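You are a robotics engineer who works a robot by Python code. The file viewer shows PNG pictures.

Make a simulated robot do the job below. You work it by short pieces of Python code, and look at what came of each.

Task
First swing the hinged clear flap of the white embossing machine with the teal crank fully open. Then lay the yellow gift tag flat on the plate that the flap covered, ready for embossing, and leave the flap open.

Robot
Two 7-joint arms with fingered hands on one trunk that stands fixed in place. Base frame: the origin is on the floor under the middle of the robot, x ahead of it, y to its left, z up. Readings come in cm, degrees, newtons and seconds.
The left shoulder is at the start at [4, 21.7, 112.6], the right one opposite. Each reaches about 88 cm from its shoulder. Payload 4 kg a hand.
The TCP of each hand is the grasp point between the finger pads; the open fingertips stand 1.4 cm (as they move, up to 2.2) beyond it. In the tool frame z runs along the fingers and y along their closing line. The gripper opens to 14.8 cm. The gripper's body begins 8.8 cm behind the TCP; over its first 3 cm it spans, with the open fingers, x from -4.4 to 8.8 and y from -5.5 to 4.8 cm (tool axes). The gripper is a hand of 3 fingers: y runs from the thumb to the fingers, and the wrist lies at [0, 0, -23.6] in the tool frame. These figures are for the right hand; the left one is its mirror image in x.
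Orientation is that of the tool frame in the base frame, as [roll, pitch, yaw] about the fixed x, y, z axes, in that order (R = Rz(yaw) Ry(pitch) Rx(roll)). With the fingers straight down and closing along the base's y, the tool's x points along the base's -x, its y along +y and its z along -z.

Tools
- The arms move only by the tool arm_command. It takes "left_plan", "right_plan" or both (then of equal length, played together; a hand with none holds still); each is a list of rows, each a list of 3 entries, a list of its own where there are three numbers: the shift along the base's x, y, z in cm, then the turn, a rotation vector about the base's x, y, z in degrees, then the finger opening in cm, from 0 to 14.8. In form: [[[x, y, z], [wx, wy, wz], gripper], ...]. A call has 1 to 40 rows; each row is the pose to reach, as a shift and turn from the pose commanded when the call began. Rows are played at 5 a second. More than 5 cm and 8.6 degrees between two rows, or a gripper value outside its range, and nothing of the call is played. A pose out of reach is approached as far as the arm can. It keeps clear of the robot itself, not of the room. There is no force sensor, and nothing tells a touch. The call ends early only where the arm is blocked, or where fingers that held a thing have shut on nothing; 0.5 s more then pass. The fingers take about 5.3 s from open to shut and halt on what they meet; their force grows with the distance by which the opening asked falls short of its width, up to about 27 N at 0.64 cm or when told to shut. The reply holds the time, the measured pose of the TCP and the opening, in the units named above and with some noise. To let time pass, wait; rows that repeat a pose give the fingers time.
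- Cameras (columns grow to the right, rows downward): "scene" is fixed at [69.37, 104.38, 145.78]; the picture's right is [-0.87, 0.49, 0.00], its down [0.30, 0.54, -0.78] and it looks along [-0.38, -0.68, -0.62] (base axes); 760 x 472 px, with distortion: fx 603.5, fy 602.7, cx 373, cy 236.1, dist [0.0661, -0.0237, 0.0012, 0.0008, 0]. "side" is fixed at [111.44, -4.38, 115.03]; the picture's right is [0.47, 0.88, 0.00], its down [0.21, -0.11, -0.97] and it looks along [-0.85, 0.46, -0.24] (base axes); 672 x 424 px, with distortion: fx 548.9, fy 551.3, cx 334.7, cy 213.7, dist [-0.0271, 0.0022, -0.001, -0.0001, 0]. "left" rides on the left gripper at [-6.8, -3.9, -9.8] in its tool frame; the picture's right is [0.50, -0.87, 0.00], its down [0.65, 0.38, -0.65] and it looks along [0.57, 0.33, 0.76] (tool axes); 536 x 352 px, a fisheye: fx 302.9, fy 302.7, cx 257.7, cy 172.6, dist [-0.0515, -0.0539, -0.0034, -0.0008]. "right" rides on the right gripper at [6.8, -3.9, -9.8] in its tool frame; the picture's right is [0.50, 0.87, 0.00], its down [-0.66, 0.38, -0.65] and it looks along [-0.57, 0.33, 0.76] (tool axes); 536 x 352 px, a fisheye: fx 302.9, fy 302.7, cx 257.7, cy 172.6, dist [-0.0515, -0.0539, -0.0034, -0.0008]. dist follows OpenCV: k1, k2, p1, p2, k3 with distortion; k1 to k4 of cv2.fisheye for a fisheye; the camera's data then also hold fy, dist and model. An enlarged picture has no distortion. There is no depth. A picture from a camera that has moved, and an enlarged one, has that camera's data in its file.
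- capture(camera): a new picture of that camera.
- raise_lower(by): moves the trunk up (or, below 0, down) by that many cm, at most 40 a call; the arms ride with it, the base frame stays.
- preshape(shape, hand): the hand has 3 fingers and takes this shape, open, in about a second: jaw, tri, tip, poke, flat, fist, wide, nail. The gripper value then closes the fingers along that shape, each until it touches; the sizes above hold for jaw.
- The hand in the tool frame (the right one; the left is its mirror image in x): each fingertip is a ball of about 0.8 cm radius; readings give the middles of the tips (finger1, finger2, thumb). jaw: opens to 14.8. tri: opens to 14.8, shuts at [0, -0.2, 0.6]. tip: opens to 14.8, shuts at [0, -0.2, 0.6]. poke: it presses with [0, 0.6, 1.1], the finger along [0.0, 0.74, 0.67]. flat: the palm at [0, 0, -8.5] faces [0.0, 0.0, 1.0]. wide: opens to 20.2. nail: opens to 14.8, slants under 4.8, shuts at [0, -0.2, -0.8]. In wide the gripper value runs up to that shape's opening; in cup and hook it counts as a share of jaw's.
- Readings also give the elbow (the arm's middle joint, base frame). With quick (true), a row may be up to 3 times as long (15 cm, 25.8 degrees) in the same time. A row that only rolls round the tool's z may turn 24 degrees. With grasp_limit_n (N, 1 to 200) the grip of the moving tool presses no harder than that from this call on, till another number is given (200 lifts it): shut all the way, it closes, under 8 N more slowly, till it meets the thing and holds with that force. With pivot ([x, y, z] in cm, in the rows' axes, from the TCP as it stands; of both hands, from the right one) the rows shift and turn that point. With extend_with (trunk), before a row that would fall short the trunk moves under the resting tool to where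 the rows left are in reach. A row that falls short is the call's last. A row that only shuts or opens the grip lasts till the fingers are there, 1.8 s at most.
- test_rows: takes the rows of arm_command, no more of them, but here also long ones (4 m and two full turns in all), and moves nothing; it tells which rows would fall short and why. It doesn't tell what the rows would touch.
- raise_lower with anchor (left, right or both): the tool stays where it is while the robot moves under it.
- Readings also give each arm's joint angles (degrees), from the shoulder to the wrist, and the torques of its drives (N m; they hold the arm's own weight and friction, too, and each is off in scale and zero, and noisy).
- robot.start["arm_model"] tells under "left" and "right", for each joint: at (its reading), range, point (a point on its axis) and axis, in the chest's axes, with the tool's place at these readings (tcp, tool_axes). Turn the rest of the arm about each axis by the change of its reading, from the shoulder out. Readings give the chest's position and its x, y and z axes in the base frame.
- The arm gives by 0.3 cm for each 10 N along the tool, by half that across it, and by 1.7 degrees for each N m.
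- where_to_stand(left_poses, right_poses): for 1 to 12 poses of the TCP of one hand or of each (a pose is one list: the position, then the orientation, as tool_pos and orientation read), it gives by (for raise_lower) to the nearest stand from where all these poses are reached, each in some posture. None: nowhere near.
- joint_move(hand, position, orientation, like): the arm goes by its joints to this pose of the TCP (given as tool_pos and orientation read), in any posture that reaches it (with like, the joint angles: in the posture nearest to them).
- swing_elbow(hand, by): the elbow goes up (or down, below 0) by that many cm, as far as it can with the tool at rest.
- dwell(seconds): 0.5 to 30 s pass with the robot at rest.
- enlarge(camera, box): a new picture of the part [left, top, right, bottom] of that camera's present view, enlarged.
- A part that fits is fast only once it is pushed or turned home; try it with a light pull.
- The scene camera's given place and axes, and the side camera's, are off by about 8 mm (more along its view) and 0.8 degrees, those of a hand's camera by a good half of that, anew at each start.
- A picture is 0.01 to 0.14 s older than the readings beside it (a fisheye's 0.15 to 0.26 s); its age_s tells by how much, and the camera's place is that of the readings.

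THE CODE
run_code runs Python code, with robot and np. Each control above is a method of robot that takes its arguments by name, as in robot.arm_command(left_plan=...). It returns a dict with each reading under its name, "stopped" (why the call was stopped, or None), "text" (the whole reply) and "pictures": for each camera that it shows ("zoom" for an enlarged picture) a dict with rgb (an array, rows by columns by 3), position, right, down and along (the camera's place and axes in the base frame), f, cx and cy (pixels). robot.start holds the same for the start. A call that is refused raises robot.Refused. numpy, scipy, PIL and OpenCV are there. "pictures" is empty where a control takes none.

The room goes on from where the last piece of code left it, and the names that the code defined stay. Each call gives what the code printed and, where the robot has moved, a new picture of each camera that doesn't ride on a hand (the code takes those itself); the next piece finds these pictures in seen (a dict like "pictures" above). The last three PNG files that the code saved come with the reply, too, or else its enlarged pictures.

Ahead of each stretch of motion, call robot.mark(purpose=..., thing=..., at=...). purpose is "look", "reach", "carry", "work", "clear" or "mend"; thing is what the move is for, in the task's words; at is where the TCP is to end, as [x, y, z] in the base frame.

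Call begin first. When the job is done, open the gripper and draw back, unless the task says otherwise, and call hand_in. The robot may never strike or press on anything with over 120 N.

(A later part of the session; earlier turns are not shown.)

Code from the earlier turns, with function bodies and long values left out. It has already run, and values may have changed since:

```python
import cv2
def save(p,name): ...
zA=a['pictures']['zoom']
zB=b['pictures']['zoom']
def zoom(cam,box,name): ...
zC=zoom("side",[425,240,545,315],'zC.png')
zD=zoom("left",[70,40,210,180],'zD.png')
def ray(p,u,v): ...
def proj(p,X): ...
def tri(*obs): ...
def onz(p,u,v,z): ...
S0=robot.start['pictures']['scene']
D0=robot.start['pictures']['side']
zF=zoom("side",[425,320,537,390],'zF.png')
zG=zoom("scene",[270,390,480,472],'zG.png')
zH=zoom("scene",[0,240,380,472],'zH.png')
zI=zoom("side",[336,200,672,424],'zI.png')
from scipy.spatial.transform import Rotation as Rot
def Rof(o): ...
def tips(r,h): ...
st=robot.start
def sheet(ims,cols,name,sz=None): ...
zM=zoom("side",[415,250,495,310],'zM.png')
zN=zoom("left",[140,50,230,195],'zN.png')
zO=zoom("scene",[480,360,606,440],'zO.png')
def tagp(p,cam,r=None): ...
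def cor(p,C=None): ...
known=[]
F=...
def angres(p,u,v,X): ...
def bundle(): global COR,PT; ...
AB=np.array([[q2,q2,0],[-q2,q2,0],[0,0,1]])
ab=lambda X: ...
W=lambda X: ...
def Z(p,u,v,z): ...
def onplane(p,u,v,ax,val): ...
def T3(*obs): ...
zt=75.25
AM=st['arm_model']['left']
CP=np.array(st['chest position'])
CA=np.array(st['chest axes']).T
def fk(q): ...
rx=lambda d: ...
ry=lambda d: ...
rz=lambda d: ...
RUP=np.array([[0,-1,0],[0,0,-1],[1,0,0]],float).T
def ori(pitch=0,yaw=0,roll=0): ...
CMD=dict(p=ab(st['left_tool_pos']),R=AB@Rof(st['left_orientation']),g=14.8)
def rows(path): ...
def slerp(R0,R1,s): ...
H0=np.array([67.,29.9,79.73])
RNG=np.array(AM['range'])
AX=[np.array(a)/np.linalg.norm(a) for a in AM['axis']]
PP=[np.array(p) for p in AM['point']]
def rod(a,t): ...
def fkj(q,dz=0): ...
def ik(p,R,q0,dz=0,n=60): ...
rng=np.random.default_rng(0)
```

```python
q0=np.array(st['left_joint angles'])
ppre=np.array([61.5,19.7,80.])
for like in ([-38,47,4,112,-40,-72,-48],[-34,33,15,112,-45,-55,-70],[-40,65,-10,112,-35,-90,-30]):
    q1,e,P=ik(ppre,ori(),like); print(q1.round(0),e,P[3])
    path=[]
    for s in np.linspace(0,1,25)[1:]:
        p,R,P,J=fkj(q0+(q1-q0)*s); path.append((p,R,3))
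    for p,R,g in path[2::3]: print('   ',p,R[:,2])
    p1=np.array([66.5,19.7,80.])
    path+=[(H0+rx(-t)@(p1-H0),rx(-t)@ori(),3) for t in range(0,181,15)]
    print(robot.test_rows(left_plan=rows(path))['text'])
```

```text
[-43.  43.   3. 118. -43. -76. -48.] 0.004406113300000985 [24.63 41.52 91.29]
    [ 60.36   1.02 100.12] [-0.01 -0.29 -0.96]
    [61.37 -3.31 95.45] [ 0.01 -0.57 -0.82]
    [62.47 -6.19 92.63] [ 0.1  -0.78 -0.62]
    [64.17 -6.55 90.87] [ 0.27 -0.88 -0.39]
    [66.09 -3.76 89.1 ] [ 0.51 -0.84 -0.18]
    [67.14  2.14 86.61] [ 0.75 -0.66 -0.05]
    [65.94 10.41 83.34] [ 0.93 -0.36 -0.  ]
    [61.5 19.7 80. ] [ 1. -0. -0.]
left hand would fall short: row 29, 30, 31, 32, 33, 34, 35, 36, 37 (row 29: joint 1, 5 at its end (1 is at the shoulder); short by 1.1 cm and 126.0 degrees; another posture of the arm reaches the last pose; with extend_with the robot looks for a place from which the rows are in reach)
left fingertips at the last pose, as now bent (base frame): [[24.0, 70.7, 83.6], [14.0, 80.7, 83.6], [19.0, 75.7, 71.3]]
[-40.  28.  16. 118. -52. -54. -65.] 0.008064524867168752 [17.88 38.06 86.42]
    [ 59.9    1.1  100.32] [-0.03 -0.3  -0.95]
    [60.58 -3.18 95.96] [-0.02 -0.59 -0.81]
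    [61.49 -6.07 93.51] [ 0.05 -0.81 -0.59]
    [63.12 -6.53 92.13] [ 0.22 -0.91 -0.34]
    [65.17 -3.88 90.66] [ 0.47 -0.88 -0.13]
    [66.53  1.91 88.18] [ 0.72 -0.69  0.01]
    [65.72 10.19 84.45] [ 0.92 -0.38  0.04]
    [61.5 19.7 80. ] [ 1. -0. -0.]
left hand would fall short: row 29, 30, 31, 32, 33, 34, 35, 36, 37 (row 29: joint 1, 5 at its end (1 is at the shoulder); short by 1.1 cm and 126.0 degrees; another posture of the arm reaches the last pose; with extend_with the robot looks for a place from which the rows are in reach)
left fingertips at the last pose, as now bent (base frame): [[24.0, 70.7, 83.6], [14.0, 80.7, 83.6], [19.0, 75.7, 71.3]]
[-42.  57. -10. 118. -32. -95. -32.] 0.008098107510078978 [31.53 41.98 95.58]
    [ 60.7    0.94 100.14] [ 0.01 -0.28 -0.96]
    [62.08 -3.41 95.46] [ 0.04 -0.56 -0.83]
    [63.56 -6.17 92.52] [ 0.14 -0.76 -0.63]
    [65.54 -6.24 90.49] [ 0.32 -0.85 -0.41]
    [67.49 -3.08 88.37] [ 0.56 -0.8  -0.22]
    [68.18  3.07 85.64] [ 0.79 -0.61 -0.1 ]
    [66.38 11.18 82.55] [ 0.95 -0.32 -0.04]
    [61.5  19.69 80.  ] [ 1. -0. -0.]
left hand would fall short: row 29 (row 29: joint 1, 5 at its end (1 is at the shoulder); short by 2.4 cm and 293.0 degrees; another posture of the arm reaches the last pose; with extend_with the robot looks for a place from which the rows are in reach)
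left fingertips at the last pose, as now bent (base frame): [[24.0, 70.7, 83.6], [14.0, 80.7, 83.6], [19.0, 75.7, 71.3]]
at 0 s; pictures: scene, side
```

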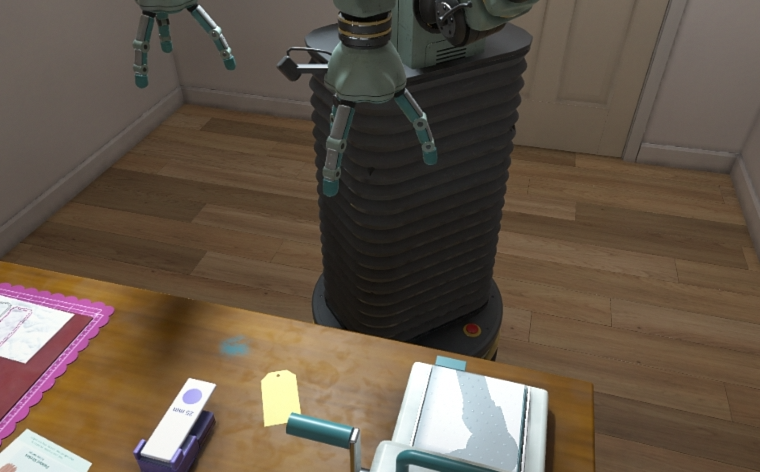

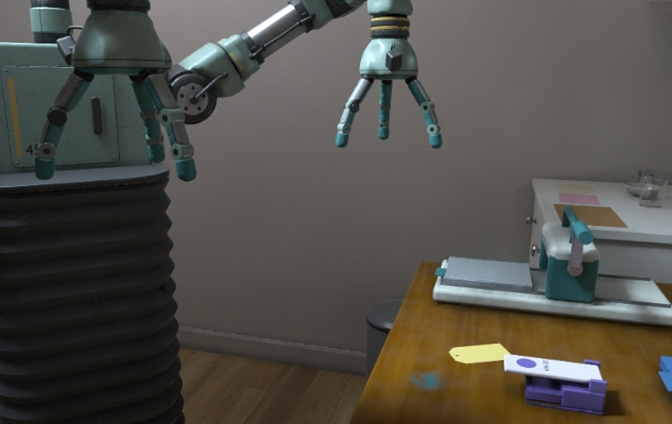

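```python
res=[]
for pitch in (0,15,30,45):
  for yaw in (-30,-15,0,15):
    for pe in ([58,19.7,83],[58,16,86],[58,12,90],[56,19.7,88]):
      for like in ([-38,47,4,112,-40,-72,-48],[-40,65,-10,112,-35,-90,-30],[-30,50,10,112,-100,-50,-30]):
        q1,e,P=ik(np.array(pe,float),ori(pitch,yaw),like)
        if e>.05 or q1[5]>-25: continue
        pp=np.array([fkj(q0+(q1-q0)*s)[0] for s in np.linspace(0,1,13)])
        L=np.linalg.norm(np.diff(pp,axis=0),axis=1).sum()+np.linalg.norm(pp[-1]-[63,19.7,80])
        d=(pp[-1]-pp[0]);d/=np.linalg.norm(d); dev=np.linalg.norm(np.cross(pp-pp[0],d),axis=1).max()
        res.append((round(L,1),round(dev,1),pitch,yaw,pe,q1.round(0),P[3].round(0)))
res.sort(key=lambda r:r[0])
for r in res[:25]: print(r)
print()
for nm,p,R in [('slide90',[75,-3,76.7],ori(90,28)),('slide60',[75,-3,77],ori(60,0)),('slide45',[75,-3,77],ori(45,0)),('slide45e',[63,-3,77],ori(45,-28)),('slide30',[75,-3,77],ori(30,0)),('slide30e',[63,-3,77],ori(30,-28)),('pinch',[59,-3,75.5],ori(0,0)),('pinch',[59,3,75.5],ori(0,-28)),('place',[72,23.7,82],ori(20,0))]:
    q1,e,P=ik(np.array(p,float),R,[-38,47,4,112,-40,-72,-48]); print(nm,q1.round(0),round(e,2),P[3])
```

```text
(np.float64(52.5), np.float64(17.9), 0, -30, [58, 16, 86], array([-62.,  42.,  26., 124., -79., -34., -34.]), array([20., 46., 98.]))
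(np.float64(53.4), np.float64(18.4), 0, -30, [58, 16, 86], array([-66.,  47.,  23., 124., -75., -44., -31.]), array([ 23.,  47., 100.]))
(np.float64(53.8), np.float64(18.7), 0, -15, [58, 19.7, 83], array([-54.,  30.,  23., 123., -67., -38., -52.]), array([15., 43., 92.]))
(np.float64(53.9), np.float64(18.5), 0, -30, [58, 19.7, 83], array([-66.,  44.,  23., 115., -91., -42., -15.]), array([ 21.,  47., 100.]))
(np.float64(54.4), np.float64(18.7), 0, -15, [58, 16, 86], array([-50.,  30.,  23., 131., -50., -40., -71.]), array([16., 42., 91.]))
(np.float64(55.1), np.float64(18.2), 0, -30, [58, 12, 90], array([-59.,  42.,  28., 133., -54., -33., -61.]), array([21., 45., 97.]))
(np.float64(55.8), np.float64(20.0), 0, -15, [58, 19.7, 83], array([-62.,  50.,  10., 123., -57., -68., -34.]), array([25., 46., 99.]))
(np.float64(55.8), np.float64(19.9), 0, -15, [58, 16, 86], array([-59.,  52.,  10., 131., -47., -71., -45.]), array([26., 45., 99.]))
(np.float64(56.4), np.float64(18.8), 0, -30, [58, 12, 90], array([-66.,  52.,  24., 133., -56., -49., -46.]), array([ 26.,  46., 101.]))
(np.float64(56.4), np.float64(18.8), 0, -30, [58, 12, 90], array([-66.,  52.,  24., 133., -56., -49., -46.]), array([ 26.,  46., 101.]))
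(np.float64(56.5), np.float64(18.3), 0, 0, [58, 19.7, 83], array([-43.,  19.,  22., 128., -49., -47., -78.]), array([12., 37., 86.]))
(np.float64(56.9), np.float64(20.4), 0, -15, [58, 16, 86], array([-61.,  69.,  -2., 131., -36., -97., -26.]), array([ 35.,  44., 104.]))
(np.float64(57.2), np.float64(20.6), 0, -15, [58, 19.7, 83], array([-64.,  68.,  -3., 123., -42., -95., -17.]), array([ 34.,  44., 104.]))
(np.float64(57.4), np.float64(19.8), 0, 0, [58, 19.7, 83], array([-49.,  42.,   6., 128., -42., -80., -51.]), array([23., 43., 93.]))
(np.float64(57.4), np.float64(19.7), 15, -15, [58, 19.7, 83], array([-63.,  40.,  28., 133., -28., -45., -74.]), array([19., 46., 98.]))
(np.float64(58.0), np.float64(19.5), 0, 0, [58, 16, 86], array([-43.,  42.,   4., 134., -35., -84., -60.]), array([24., 41., 91.]))
(np.float64(58.1), np.float64(20.1), 0, 0, [58, 19.7, 83], array([ -49.,   57.,   -7.,  128.,  -31., -102.,  -33.]), array([30., 43., 97.]))
(np.float64(58.1), np.float64(19.6), 0, 0, [58, 16, 86], array([ -42.,   57.,   -8.,  134.,  -26., -105.,  -42.]), array([31., 42., 95.]))
(np.float64(58.6), np.float64(18.3), 0, 0, [58, 16, 86], array([-38.,  20.,  19., 134., -39., -54., -89.]), array([14., 35., 84.]))
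(np.float64(59.2), np.float64(19.9), 0, -15, [58, 12, 90], array([-52.,  53.,   9., 140., -35., -76., -57.]), array([28., 44., 97.]))
(np.float64(59.2), np.float64(20.1), 0, -15, [56, 19.7, 88], array([-60.,  29.,  29., 134., -55., -38., -62.]), array([13., 44., 95.]))
(np.float64(59.3), np.float64(20.3), 0, -15, [58, 12, 90], array([-55.,  70.,  -1., 140., -28., -99., -36.]), array([ 36.,  43., 103.]))
(np.float64(59.4), np.float64(20.9), 15, -15, [58, 16, 86], array([-66.,  53.,  23., 140., -21., -66., -63.]), array([ 27.,  46., 102.]))
(np.float64(59.4), np.float64(20.9), 15, -15, [58, 16, 86], array([-66.,  53.,  23., 140., -21., -66., -63.]), array([ 27.,  46., 102.]))
(np.float64(59.7), np.float64(19.1), 0, -15, [58, 12, 90], array([-45.,  33.,  20., 140., -33., -51., -85.]), array([19., 41., 90.]))

slide90 [  50.   36.   -9.   53.   79. -132.  -73.] 0.0 [50.48  9.6  95.81]
slide60 [  30.   44.  -17.   90.   60. -110.  -91.] 0.01 [46.83 18.65 90.82]
slide45 [  21.   41.  -15.   98.   38. -101.  -91.] 0.0 [43.71 20.01 87.6 ]
slide45e [  3.  62. -22. 124.  40. -81. -93.] 0.0 [43.03 32.24 94.51]
slide30 [ 14.  38. -16. 100.  14. -89. -88.] 0.0 [40.74 20.99 85.17]
slide30e [ -7.  58. -21. 124.  11. -70. -87.] 0.01 [39.79 33.81 92.26]
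pinch [ -7.  24. -24. 107. -47. -87. -64.] 0.0 [26.45 23.26 78.66]
pinch [-27.  48. -19. 110. -62. -60. -43.] 0.0 [30.56 37.38 88.86]
place [-55.  64.  25. 114.  -3. -63. -60.] 0.0 [ 34.15  43.58 101.82]
at 0 s; pictures: none, as the robot has not moved
```

```python
def eul(R): return [float(x) for x in Rot.from_matrix(AB.T@R).as_euler('xyz',degrees=True)]
def Wl(p): return [round(float(x),2) for x in W(p)]
def rep(r):
    global LAST
    LAST=r
    p=ab(r['left_tool_pos']); R=AB@Rof(r['left_orientation'])
    print('t',r['t'],'stopped',r['stopped'],'tcp',p,'err',p-CMD['p'],'rot err',Rot.from_matrix(R@CMD['R'].T).as_rotvec(degrees=True),'g',r['left_gripper_width'])
    print(' q',r['left_joint angles'],'tau',r['left_joint torques'],'chest',r['chest position'])
    print(' tips tool',r['left_fingertips'],'\n tips ab',(tips(r,'left')@AB.T).round(2).tolist())
pe=np.array([56,17,86.]); Re=ori(0,-12)
q1,e,P=ik(pe,Re,[-50,38,15,126,-50,-55,-58]); print(q1.round(0),e)
robot.mark(purpose="reach",thing="tab of the clear flap",at=Wl([66.3,19.7,80]))
r=robot.joint_move(hand="left",position=Wl(pe),orientation=eul(Re),like=[float(x) for x in q1])
CMD.update(p=pe,R=Re); rep(r)
L1=tagp(robot.capture(camera="left")['pictures']['left'],'left',r); save(L1,'L1.png')
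```

```text
[-56.  36.  16. 133. -52. -57. -59.] 0.002440905797096424
t 5.3 stopped None tcp [56.06 17.08 86.  ] err [0.06 0.08 0.  ] rot err [0.06 0.29 0.  ] g 14.8
 q [-56.0, 34.3, 17.2, 134.2, -51.6, -54.6, -61.4] tau [-5.16, 3.94, 3.7, 4.72, -0.43, -0.46, 0.13] chest [0.27, 0.23, 112.56]
 tips tool [[-7.0, 4.1, 0.57], [7.15, 4.08, 0.6], [0.07, -8.14, 0.62]] 
 tips ab [[58.05, 23.82, 81.9], [55.14, 9.97, 81.92], [56.69, 16.88, 94.14]]
at 5 s; pictures: scene, side, L1.png
```

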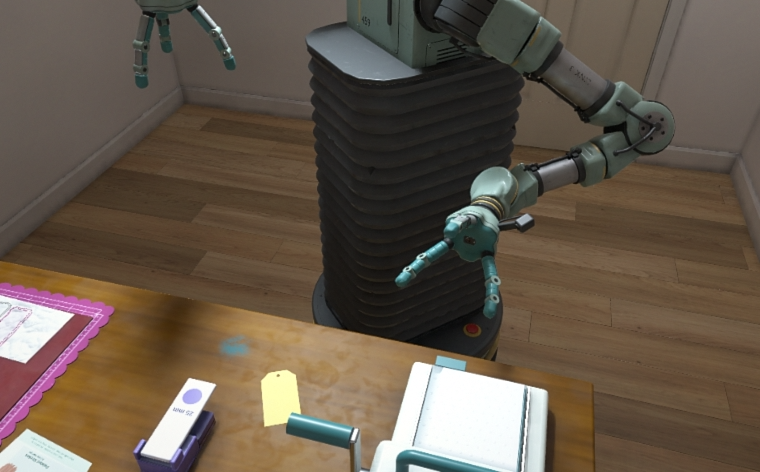

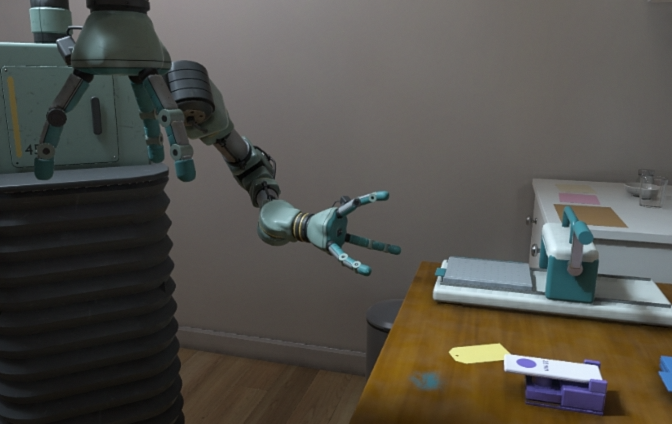

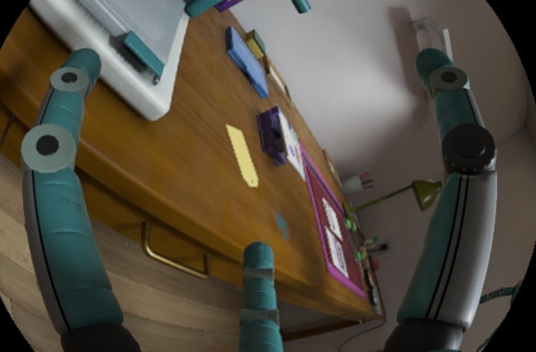

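```python
def zm(cam,box,name=None):
    z=robot.enlarge(camera=cam,box=[int(b) for b in box])['pictures']['zoom']; tagp(z,cam,LAST)
    if name: save(z,name)
    return z
z1=zm('left',[105,10,205,125],'z1.png')
z2=zm('left',[200,115,285,200],'z2.png')
z3=zm('left',[110,170,250,310],'z3.png')
for k in ('tab_of','tab_on','tab_if','tab_in','railA'): print(k,proj(cor(z1),PT[k]))
for k in ('hole','t0','t1','t2','t3','t5'): print(k,proj(cor(z2),PT[k]))
```

```text
tab_of [[358.88 356.89]]
tab_on [[196.17 184.8 ]]
tab_if [[367.46 309.  ]]
tab_in [[216.56 138.93]]
railA [[349.61 371.35]]
hole [[347.4  410.82]]
t0 [[383.77 401.79]]
t1 [[380.75 447.5 ]]
t2 [[333.93 440.34]]
t3 [[293.09 386.16]]
t5 [[282.42 107.01]]
at 5 s; pictures: z1.png, z2.png, z3.png
```

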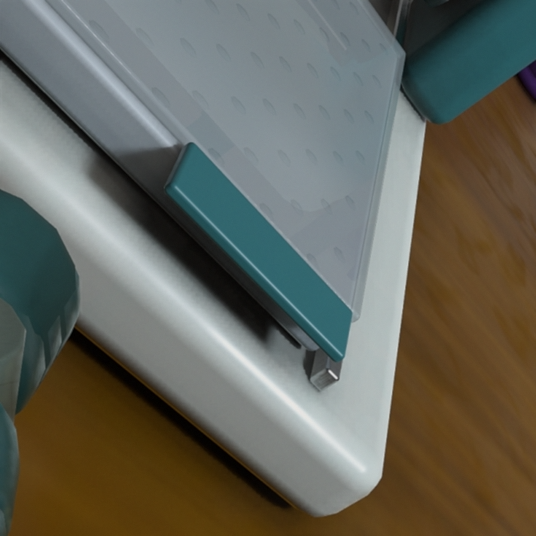

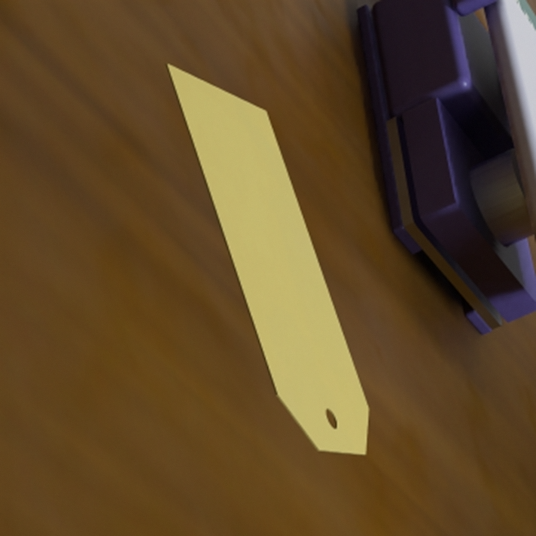

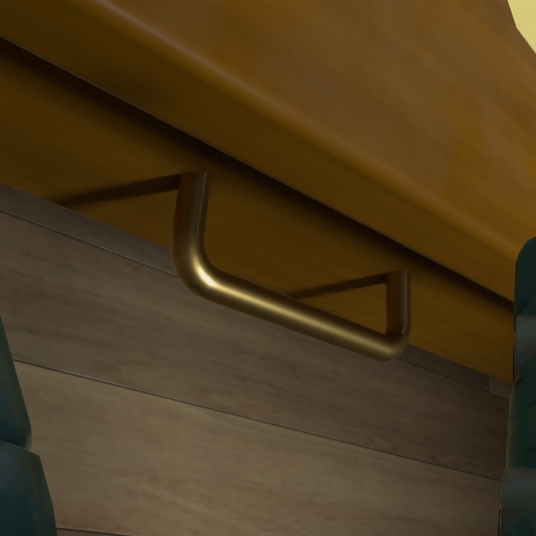

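```python
for k,uv in dict(tab_of=(343,360),tab_on=(170,187),tab_if=(353,309),tab_in=(191,142),railA=(333,376)).items(): F[k].append((z1,*uv))
for k,uv in dict(hole=(331.5,418),t0=(369,408),t1=(366,455),t2=(319,449),t3=(277,394),t5=(267,111)).items(): F[k].append((z2,*uv))
F['t4']=[(zF,444,141),(z2,167,64)]
bundle()
def tipsheet(name,cams=('scene','side')):
    TPs=tips(LAST,'left'); ims=[]; zs={}
    for cam in cams:
        P={'scene':S0,'side':D0}[cam]; uv=proj(cor(P),TPs)
        for i,(u,v) in enumerate(uv):
            H,Wd=P['rgb'].shape[:2]; w=Wd/12; h=H/12
            u0=min(max(u,w),Wd-w); v0=min(max(v,h),H-h)
            z=zm(cam,[u0-w,v0-h,u0+w,v0+h]); c=proj(cor(z),TPs[i])[0]; zs[cam,i]=(TPs[i],z,c)
            rad=0.8*z['f']/((TPs[i]-z['position'])@z['along'])
            im=(255*(np.asarray(z['rgb'])/255.)**0.6).astype(np.uint8)
            im=cv2.warpAffine(im,np.array([[2,0,160-2*c[0]],[0,2,160-2*c[1]]],float),(320,320),flags=cv2.INTER_CUBIC)
            cv2.circle(im,(160,160),int(2*rad),(255,0,0),1); cv2.circle(im,(160,160),2,(255,0,0),-1); ims.append(im)
    sheet(ims,3,name); return zs
zs1=tipsheet('ts1.png')
p1=np.array([66.5,19.7,80.])
path=[(np.array([61,19.7,80.5]),ori(),3)]+[(H0+rx(-t)@(p1-H0),rx(-t)@ori(),3) for t in range(0,181,15)]
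print(robot.test_rows(left_plan=rows(path))['text'])
```

```text
cost 13.552369957434559 {'scene': array([ 0.15,  0.15,  0.29, -0.25, -0.25, -0.14]), 'side': array([-0.17,  0.43, -0.37,  0.41,  0.36, -0.11]), 'left': array([ 0.54,  0.03, -0.02, -0.1 ,  0.24, -0.12]), 'right': array([ 0.07, -0.22,  0.26,  0.3 ,  0.05, -0.05])}
tab_of [34.33 59.33 79.63] [66.23 17.68 79.63] [0.06 0.07 0.08] [0.04 0.01 0.04 0.02]
tab_on [31.35 62.23 79.67] [66.17 21.83 79.67] [0.05 0.08 0.09] [0.04 0.03 0.01 0.02]
tab_if [35.53 60.62 79.7 ] [67.99 17.74 79.7 ] [0.06 0.08 0.08] [0.02 0.05 0.02 0.05]
tab_in [32.57 63.5  79.73] [67.93 21.87 79.73] [0.05 0.08 0.09] [0.08 0.04 0.05 0.04]
hinge0 [27.43 69.84 79.71] [68.78 29.99 79.71] [0.07 0.1  0.11] [0.02 0.02 0.03]
railA [35.55 59.68 78.58] [67.34 17.06 78.58] [0.06 0.07 0.08] [0.02 0.01 0.03 0.01]
railB [25.91 69.26 78.59] [67.29 30.66 78.59] [0.07 0.1  0.11] [0.04 0.01 0.05]
corner [15.2  71.02 74.85] [60.97 39.47 74.85] [0.21 0.18 0.23] [0.07 0.1  0.1 ]
hole [54.25 47.94 75.13] [72.26 -4.47 75.13] [0.08 0.07 0.07] [0.01 0.   0.02 0.01]
t1 [55.25 46.77 75.13] [72.14 -6.   75.13] [0.09 0.07 0.07] [0.02 0.02 0.01 0.01]
t2 [52.78 47.59 75.13] [70.97 -3.67 75.13] [0.08 0.07 0.07] [0.01 0.01 0.02 0.02]
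t3 [51.97 49.07 75.11] [71.45 -2.05 75.11] [0.09 0.07 0.08] [0.01 0.01 0.  ]
t0 [56.75 47.57 75.13] [73.77 -6.49 75.13] [0.09 0.07 0.07] [0.   0.01 0.01 0.01]
t5 [59.05 55.   75.12] [80.64 -2.87 75.12] [0.1  0.08 0.08] [0.01 0.01 0.01]
dot [66.32 48.93 79.43] [ 81.49 -12.3   79.43] [0.1  0.08 0.08] [0.02 0.02 0.01]
t4 [54.3  56.5  75.09] [78.35  1.56 75.09] [0.1  0.08 0.08] [0.01 0.01]
every row is in reach
left fingertips at the last pose, as now bent (base frame): [[24.1, 70.8, 83.6], [14.1, 80.8, 83.6], [19.1, 75.8, 71.3]]
at 5 s; pictures: scene, side, ts1.png
```

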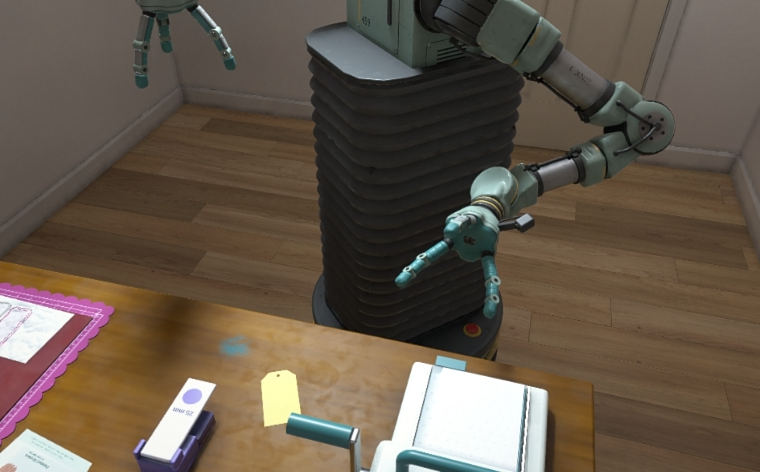

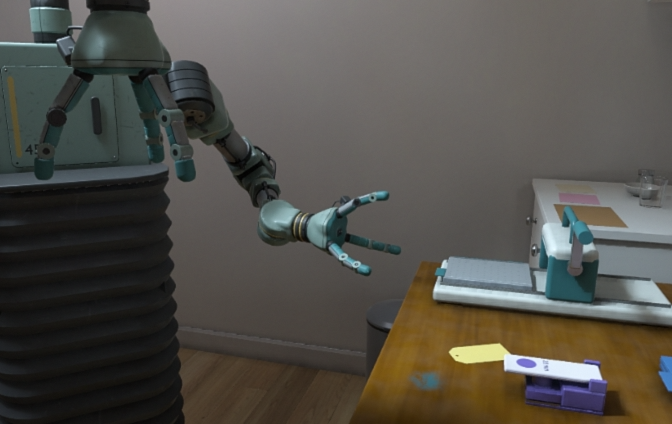

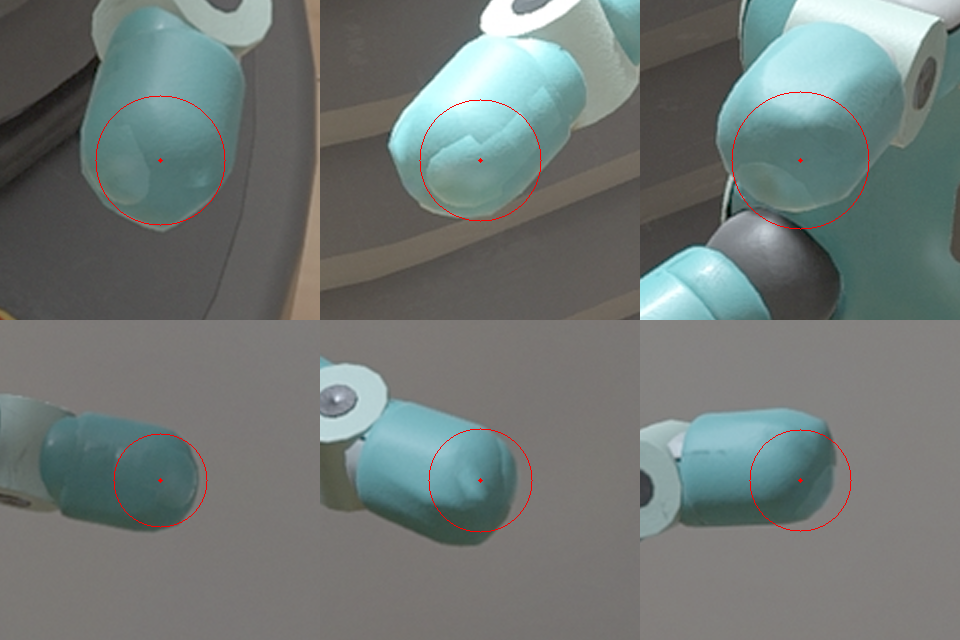

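```python
def go(path,**kw):
    r=robot.arm_command(left_plan=rows(path),**kw)
    p,R,g=path[-1]; CMD.update(p=np.array(p,float),R=R,g=g); rep(r)
    if r['stopped'] or 'short' in r['text']: print(r['text'])
    return r
sm=lambda s: s*s*(3-2*s)
def seg(A,B,n,ease=True,gfast=1.):
    out=[]
    for i in range(1,n+1):
        s=i/n; e=sm(s) if ease else s
        out.append((np.array(A[0],float)+(np.array(B[0],float)-A[0])*e,slerp(A[1],B[1],e),A[2]+(B[2]-A[2])*min(1,s*gfast)))
    return out
cur=lambda:(CMD['p'].copy(),CMD['R'].copy(),CMD['g'])
pe=np.array([63.3,19.8,80.0])
robot.mark(purpose="reach",thing="tab of the clear flap",at=Wl(pe))
r=go(seg(cur(),(pe,ori(),2.4),23,gfast=1.08))
print(r['pictures'].keys())
L2=tagp(robot.capture(camera="left")['pictures']['left'],'left',r); save(L2,'L2.png')
z4=zm('side',[360,235,480,310],'z4.png')
z5=zm('scene',[385,295,525,385],'z5.png')
```

```text
t 10.1 stopped None tcp [63.29 19.59 80.03] err [-0.01 -0.21  0.03] rot err [ 0.   0.2 -0.3] g 2.3
 q [-39.9, 32.4, 14.4, 117.2, -48.7, -57.0, -62.2] tau [-1.72, 7.4, 4.54, 4.29, -0.67, -0.28, 0.19] chest [0.3, 0.24, 112.56]
 tips tool [[-1.58, 1.04, 0.58], [1.64, 0.96, 0.6], [-0.09, -1.93, 0.6]] 
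 tips ab [[63.87, 21.16, 78.99], [63.87, 17.94, 79.07], [63.89, 19.67, 81.96]]
dict_keys([])
at 10 s; pictures: scene, side, L2.png, z4.png, z5.png
```

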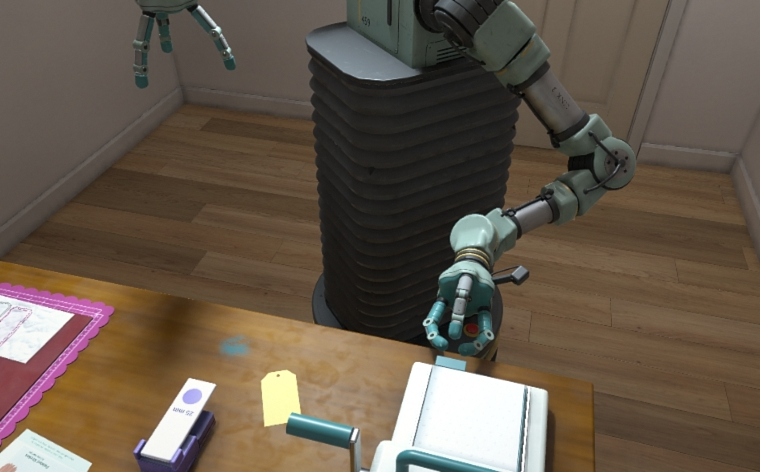

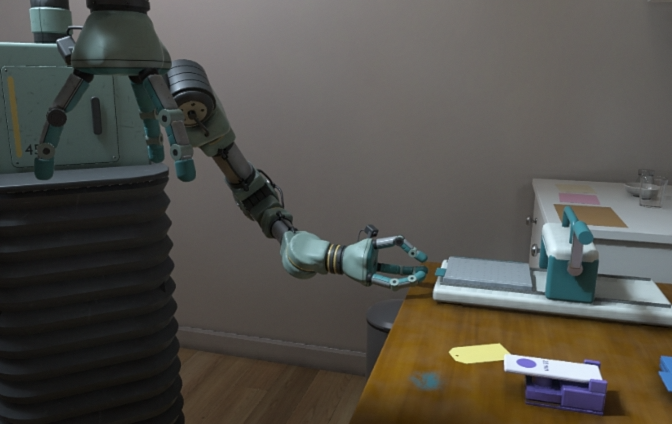

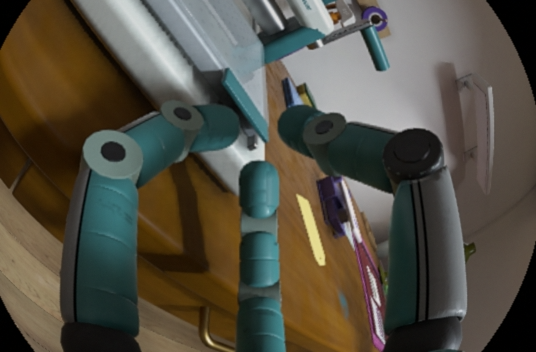

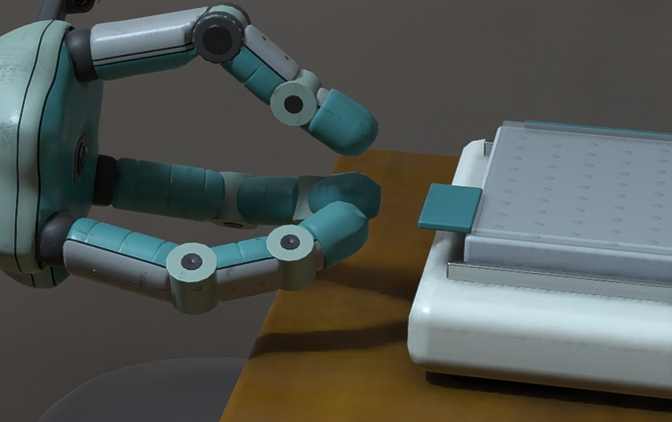

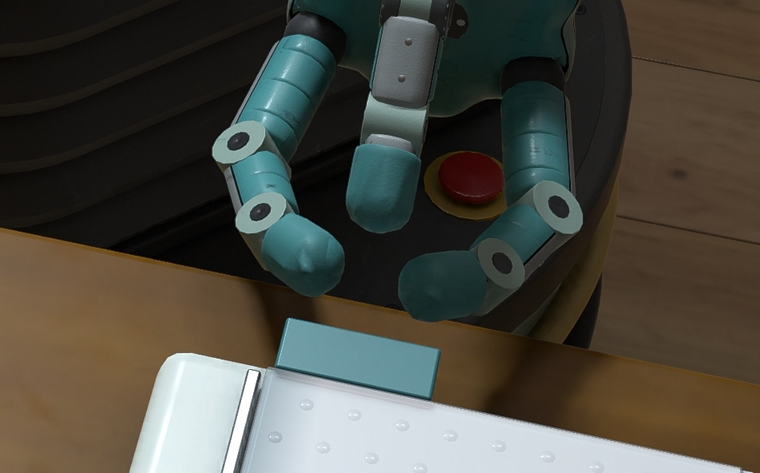

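```python
z6=zm('left',[190,55,330,195],'z6.png')
for k in ('tab_of','tab_on','tab_if','tab_in','railA'): print(k,proj(cor(z6),PT[k]))
print('tips',proj(cor(z6),tips(LAST,'left')), 0.8*z6['f']/np.linalg.norm(tips(LAST,'left')-cor(z6)['position'],axis=1))
print('thumb knuckles',[onplane(z4,*uv,1,18.8) for uv in [(216,40),(293,104),(85,55)]])
print('thumb tip outline',[onplane(z4,*uv,1,19.67) for uv in [(366,154),(378,130),(335,90),(310,128),(225,3)]])
print('finger2 knuckles',T3((z4,191,262),(z5,238,141)),T3((z4,290,242),(z5,260,212)))
z7=zm('side',[380,240,480,303],'z7.png')
print(proj(cor(z7),tips(LAST,'left')))
z8=zm('left',[270,185,360,275],'z8.png')
for k in ('hole','t0','t1','t2','t3','t4','t5'): print(k,proj(cor(z8),PT[k]))
```

```text
tab_of [[299.94 359.39]]
tab_on [[142.45 125.39]]
tab_if [[299.39 288.3 ]]
tab_in [[155.57  64.84]]
railA [[259.09 370.87]]
tips [[108.83 290.37]
 [257.32 469.96]
 [403.59 275.  ]] [69.26 61.43 69.82]
thumb knuckles [array([58.98, 18.8 , 85.16]), array([61.7 , 18.8 , 83.12]), array([54.41, 18.8 , 84.22])]
thumb tip outline [array([64.15, 19.67, 81.28]), array([64.52, 19.67, 82.18]), array([63.  , 19.67, 83.48]), array([62.19, 19.67, 82.03]), array([59.11, 19.67, 86.25])]
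finger2 knuckles (array([59.04, 14.92, 78.47]), array([0.02, 0.02])) (array([62.15, 16.17, 79.09]), array([0.01, 0.01]))
[[298.99 207.74]
 [284.27 241.17]
 [297.19 126.05]]
hole [[300.54 435.97]]
t0 [[322.17 418.46]]
t1 [[327.31 474.13]]
t2 [[296.6  474.51]]
t3 [[261.91 415.92]]
t4 [[150.92  58.57]]
t5 [[218.88  99.79]]
at 10 s; pictures: z6.png, z7.png, z8.png
```

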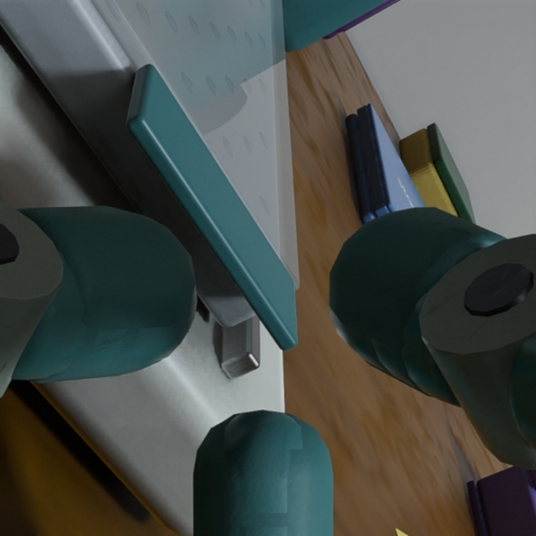

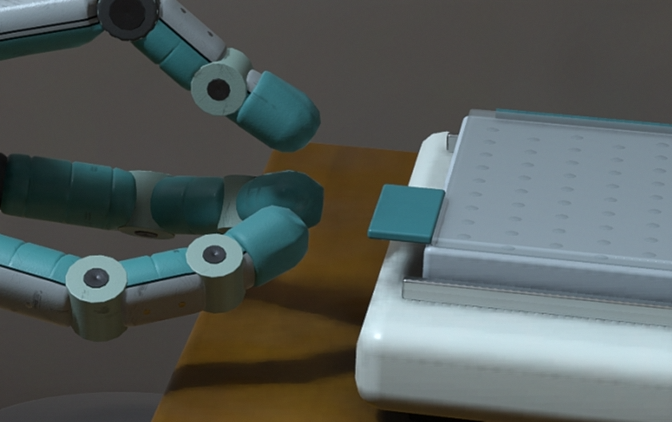

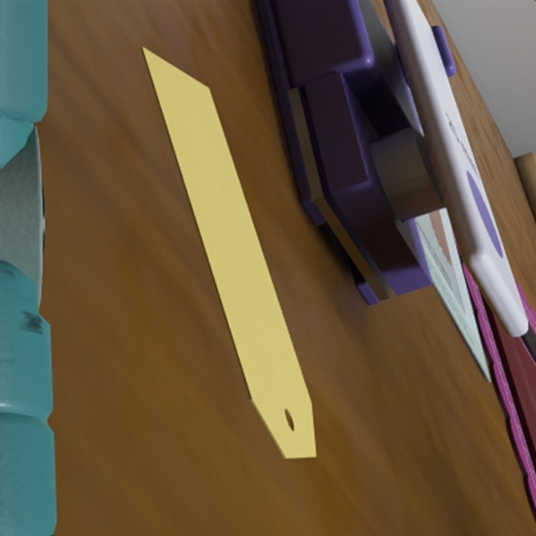

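```python
for k,uv in dict(tab_of=(296,346),tab_on=(138,120),tab_if=(294,278),tab_in=(152,64),railA=(254,360)).items(): F[k].append((z6,*uv))
for k,uv in dict(hole=(289.5,419),t0=(311,402),t1=(316.5,457),t2=(286,458),t3=(251,398),t4=(142,46),t5=(209,87)).items(): F[k].append((z8,*uv))
tp=tips(LAST,'left')
for i,uv in enumerate([(118,290),(263,475),(405,285)]): known.append((tp[i],z6,*uv))
for i,uv in enumerate([(297,200),(281,235),(293,122)]): known.append((tp[i],z7,*uv))
for i,uv in enumerate([(430,288),(311,262),(379,201)]): known.append((tp[i],z5,*uv))
print(proj(cor(z5),tp))
bundle()
print('tab bottom',onplane(z6,127,125,0,ab(PT['tab_on'])[0]),'rail bottom',onplane(z6,226,376,0,ab(PT['railA'])[0]))
```

```text
[[426.99 296.07]
 [311.16 270.24]
 [381.39 211.81]]
cost 50.800156023000355 {'scene': array([ 0.37,  0.32,  0.8 , -0.09, -0.41, -0.29]), 'side': array([ 0.12,  0.21, -0.35,  0.37,  0.36, -0.19]), 'left': array([ 0.32,  0.02, -0.48,  0.1 ,  0.26, -0.07]), 'right': array([ 0.04, -0.38,  0.25,  0.31, -0.01,  0.01])}
tab_of [34.39 59.49 79.47] [66.38 17.75 79.47] [0.04 0.04 0.05] [0.04 0.01 0.07 0.04 0.07]
tab_on [31.37 62.43 79.49] [66.32 21.97 79.49] [0.04 0.05 0.05] [0.07 0.03 0.01 0.1  0.04]
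tab_if [35.6  60.79 79.55] [68.16 17.81 79.55] [0.04 0.04 0.05] [0.02 0.06 0.05 0.06 0.05]
tab_in [32.6  63.7  79.56] [68.1  21.99 79.56] [0.04 0.05 0.05] [0.09 0.03 0.07 0.11 0.05]
hinge0 [27.44 70.08 79.55] [68.96 30.15 79.55] [0.06 0.06 0.07] [0.01 0.01 0.01]
railA [35.62 59.84 78.41] [67.5  17.13 78.41] [0.04 0.04 0.05] [0.02 0.01 0.   0.04 0.04]
railB [25.9  69.51 78.41] [67.46 30.83 78.41] [0.06 0.06 0.07] [0.06 0.03 0.08]
corner [15.09 71.3  74.62] [61.09 39.74 74.62] [0.2  0.16 0.2 ] [0.1  0.11 0.12]
hole [54.43 47.95 74.97] [72.39 -4.58 74.97] [0.06 0.05 0.05] [0.02 0.02 0.02 0.11 0.09]
t1 [55.43 46.77 74.97] [72.27 -6.12 74.97] [0.06 0.05 0.05] [0.04 0.04 0.   0.13 0.09]
t2 [52.94 47.59 74.96] [71.09 -3.78 74.96] [0.06 0.05 0.05] [0.03 0.03 0.03 0.13 0.06]
t3 [52.13 49.1  74.94] [71.58 -2.15 74.94] [0.06 0.05 0.05] [0.02 0.03 0.11 0.09]
t0 [56.94 47.59 74.97] [73.91 -6.61 74.97] [0.06 0.05 0.06] [0.01 0.02 0.01 0.11 0.11]
t5 [59.28 55.09 74.97] [80.87 -2.96 74.97] [0.07 0.05 0.06] [0.04 0.04 0.08 0.12]
dot [66.55 48.92 79.31] [ 81.65 -12.47  79.31] [0.07 0.07 0.07] [0.01 0.02 0.01]
t4 [54.47 56.61 74.94] [78.54  1.51 74.94] [0.08 0.05 0.05] [0.02 0.07 0.08]
tab bottom [66.32 21.96 79.35] rail bottom [67.5  17.08 77.87]
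at 10 s; pictures: none, as the robot has not moved
```

```python
HB,HZ,RAD=30.08,79.45,10.15
def arc(t,a=66.45,g=2.4,off=0.,rad=None):
    return (np.array([a,HB,HZ])+rx(-t)@np.array([0,-(rad or RAD),off]),rx(-t)@ori(),g)
path=[(np.array([63.7,19.9,79.8]),ori(),2.4),(np.array([64.4,19.93,79.62]),ori(),2.4)]
path+=[arc(t,a) for t,a in [(0.8,64.95),(1.4,65.2),(2.6,65.45),(4.4,65.7),(7,66.0),(10.5,66.3),(15,66.45),(19,66.45)]]
robot.mark(purpose="work",thing="clear flap",at=Wl(path[-1][0]))
r=go(path)
z9=zm('left',[190,55,330,195],'z9.png')
z10=zm('side',[390,225,510,300],'z10.png')
z11=zm('scene',[395,310,565,420],'z11.png')
```

```text
t 12.6 stopped None tcp [66.33 20.57 82.76] err [-0.12  0.09  0.01] rot err [ 0.1  -0.09 -0.07] g 2.36
 q [-37.4, 32.7, 20.9, 117.4, -42.3, -51.3, -52.3] tau [-1.34, 7.28, 4.78, 4.66, -0.67, -0.18, 0.2] chest [0.31, 0.25, 112.57]
 tips tool [[-1.71, 1.01, 0.58], [1.67, 1.07, 0.59], [-0.02, -2.04, 0.63]] 
 tips ab [[66.92, 21.86, 81.25], [66.92, 18.64, 82.29], [66.96, 21.25, 84.68]]
at 13 s; pictures: scene, side, z9.png, z10.png, z11.png
```

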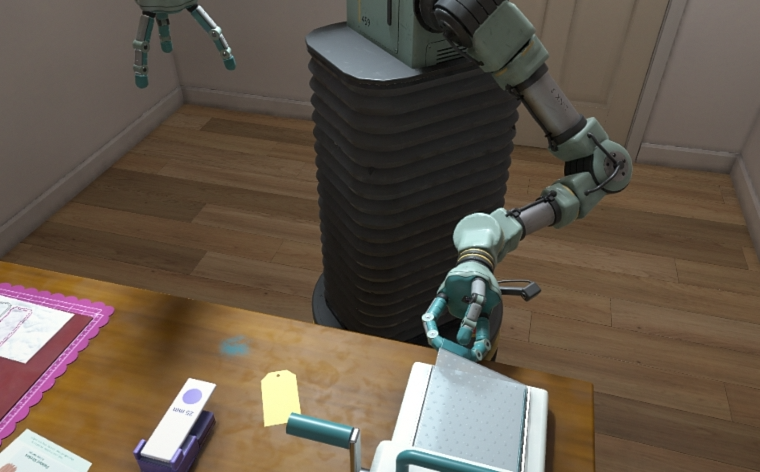

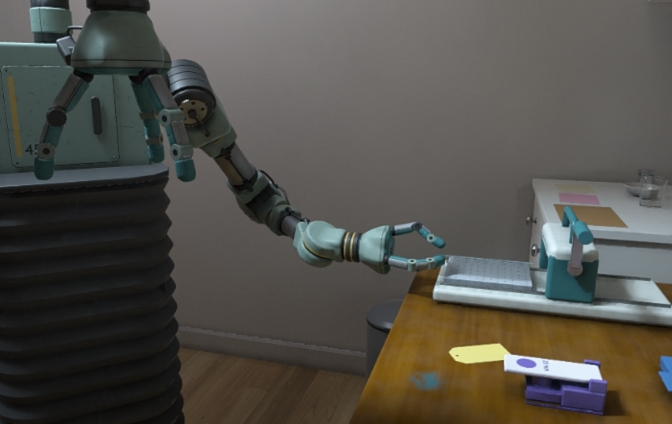

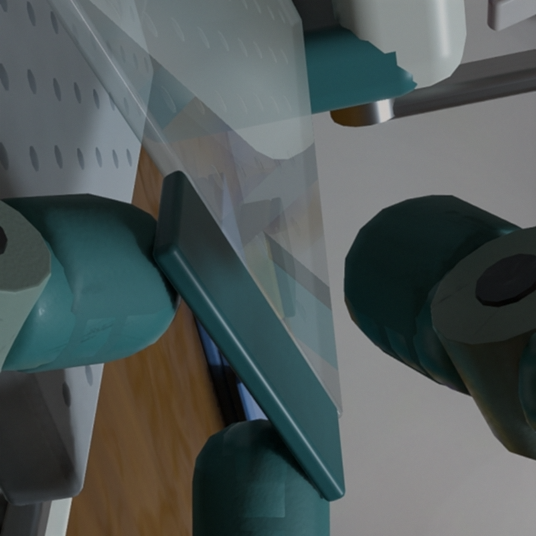

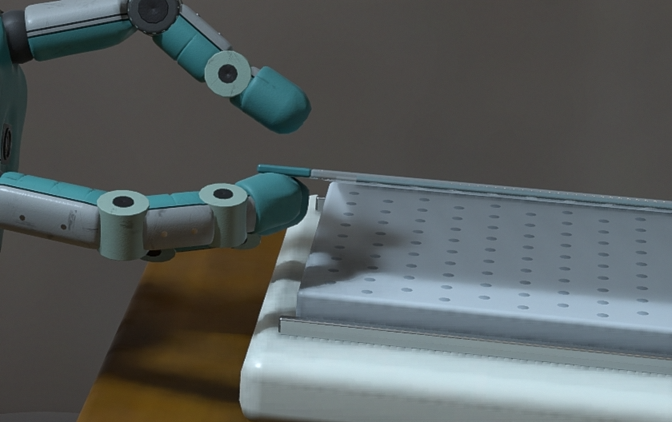

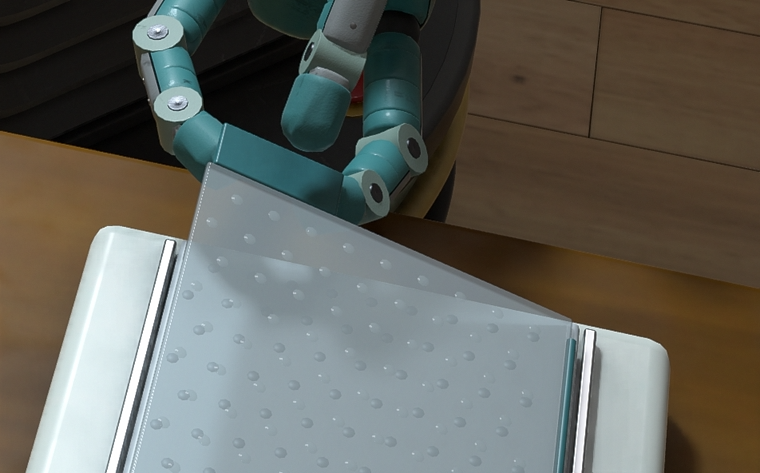

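```python
ths=[22,27,33,40,47,54,61,68,75,82,88,93,96,98]
path=[arc(t,66.5) for t in ths]
robot.mark(purpose="work",thing="clear flap",at=Wl(path[-1][0]))
r=go(path)
z12=zm('left',[190,55,330,195],'z12.png')
z13=zm('side',[400,170,580,300],'z13.png')
z14=zm('scene',[420,290,640,472],'z14.png')
```

```text
t 15.8 stopped None tcp [66.55 31.45 89.45] err [ 0.05 -0.04 -0.05] rot err [ 0.1   0.03 -0.4 ] g 2.31
 q [-40.5, 23.0, 51.6, 118.7, -9.3, -23.8, -17.4] tau [-4.02, 7.8, 5.01, 4.12, -0.14, 0.35, 0.21] chest [0.28, 0.26, 112.57]
 tips tool [[-1.71, 1.01, 0.58], [1.75, 0.93, 0.6], [-0.02, -2.04, 0.63]] 
 tips ab [[67.12, 30.21, 87.89], [67.15, 30.77, 91.31], [67.2, 33.47, 89.15]]
at 16 s; pictures: scene, side, z12.png, z13.png, z14.png
```

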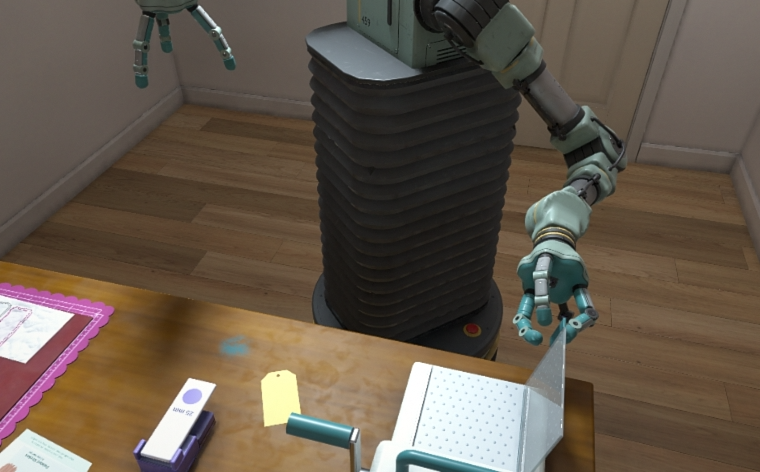

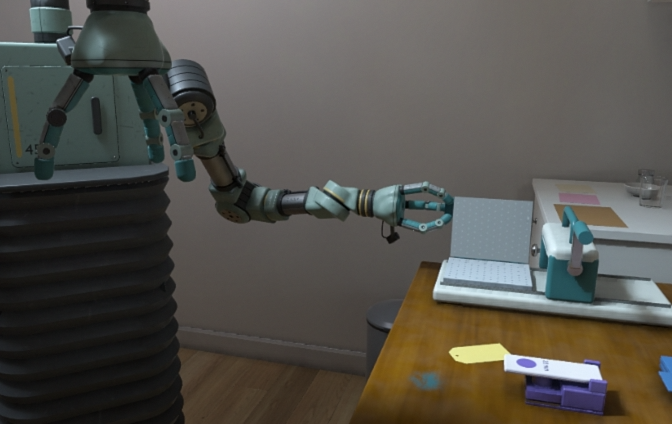

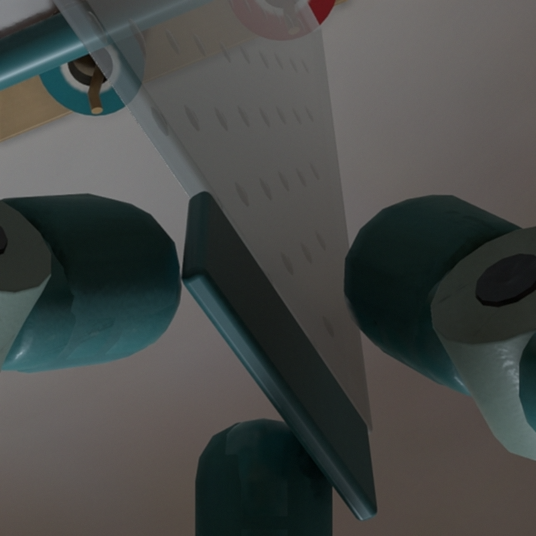

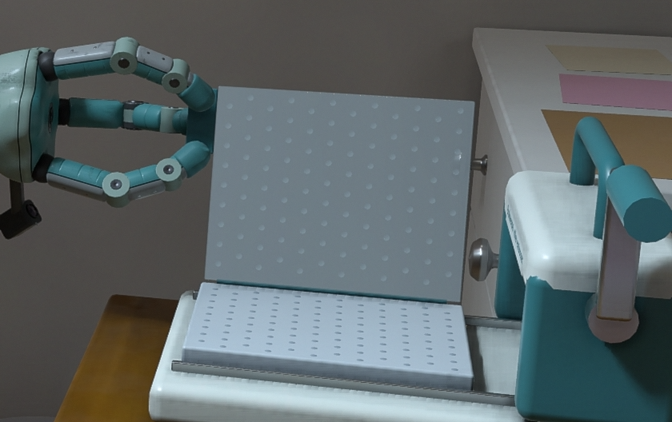

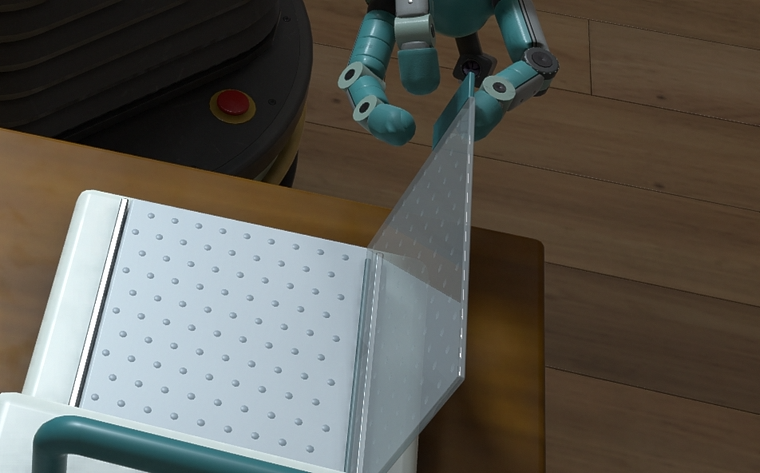

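```python
def ang(X): return round(float(np.degrees(np.arctan2(X[2]-HZ,-(X[1]-HB)))%360),1), round(float(np.hypot(X[2]-HZ,X[1]-HB)),2)
for o in [((z14,474,97),(z13,219,86)),((z14,464,376),(z13,476,99)),((z14,472,72),(z12,376,517))]:
    X,e=T3(*o); print(X,e,ang(X))
for t in tips(LAST,'left'): print(ang(ab(t)))
for z,u in ((z9,[(344,497),(170,250)]),(z12,[(377,517),(201,273)])):
    print([ang(onplane(z,*uv,0,66.35)) for uv in u])
z15=zm('scene',[510,300,610,365],'z15.png')
print(robot.test_rows(left_plan=rows([arc(t,66.5) for t in range(105,186,10)]))['text'])
```

```text
[68.18 33.15 91.65] [0.03 0.03] (104.1, 12.58)
[83.76 33.19 91.82] [0.11 0.11] (104.1, 12.75)
[57.23 34.35 82.92] [0.17 0.17] (140.9, 5.5)
(90.9, 8.45)
(93.3, 11.88)
(109.2, 10.27)
[(19.3, 12.62), (19.8, 8.32)]
[(100.0, 12.71), (100.8, 8.43)]
every row is in reach
left fingertips at the last pose, as now bent (base frame): [[20.2, 74.7, 79.7], [17.7, 77.2, 79.4], [19.1, 75.7, 76.6]]
at 16 s; pictures: scene, side, z15.png
```

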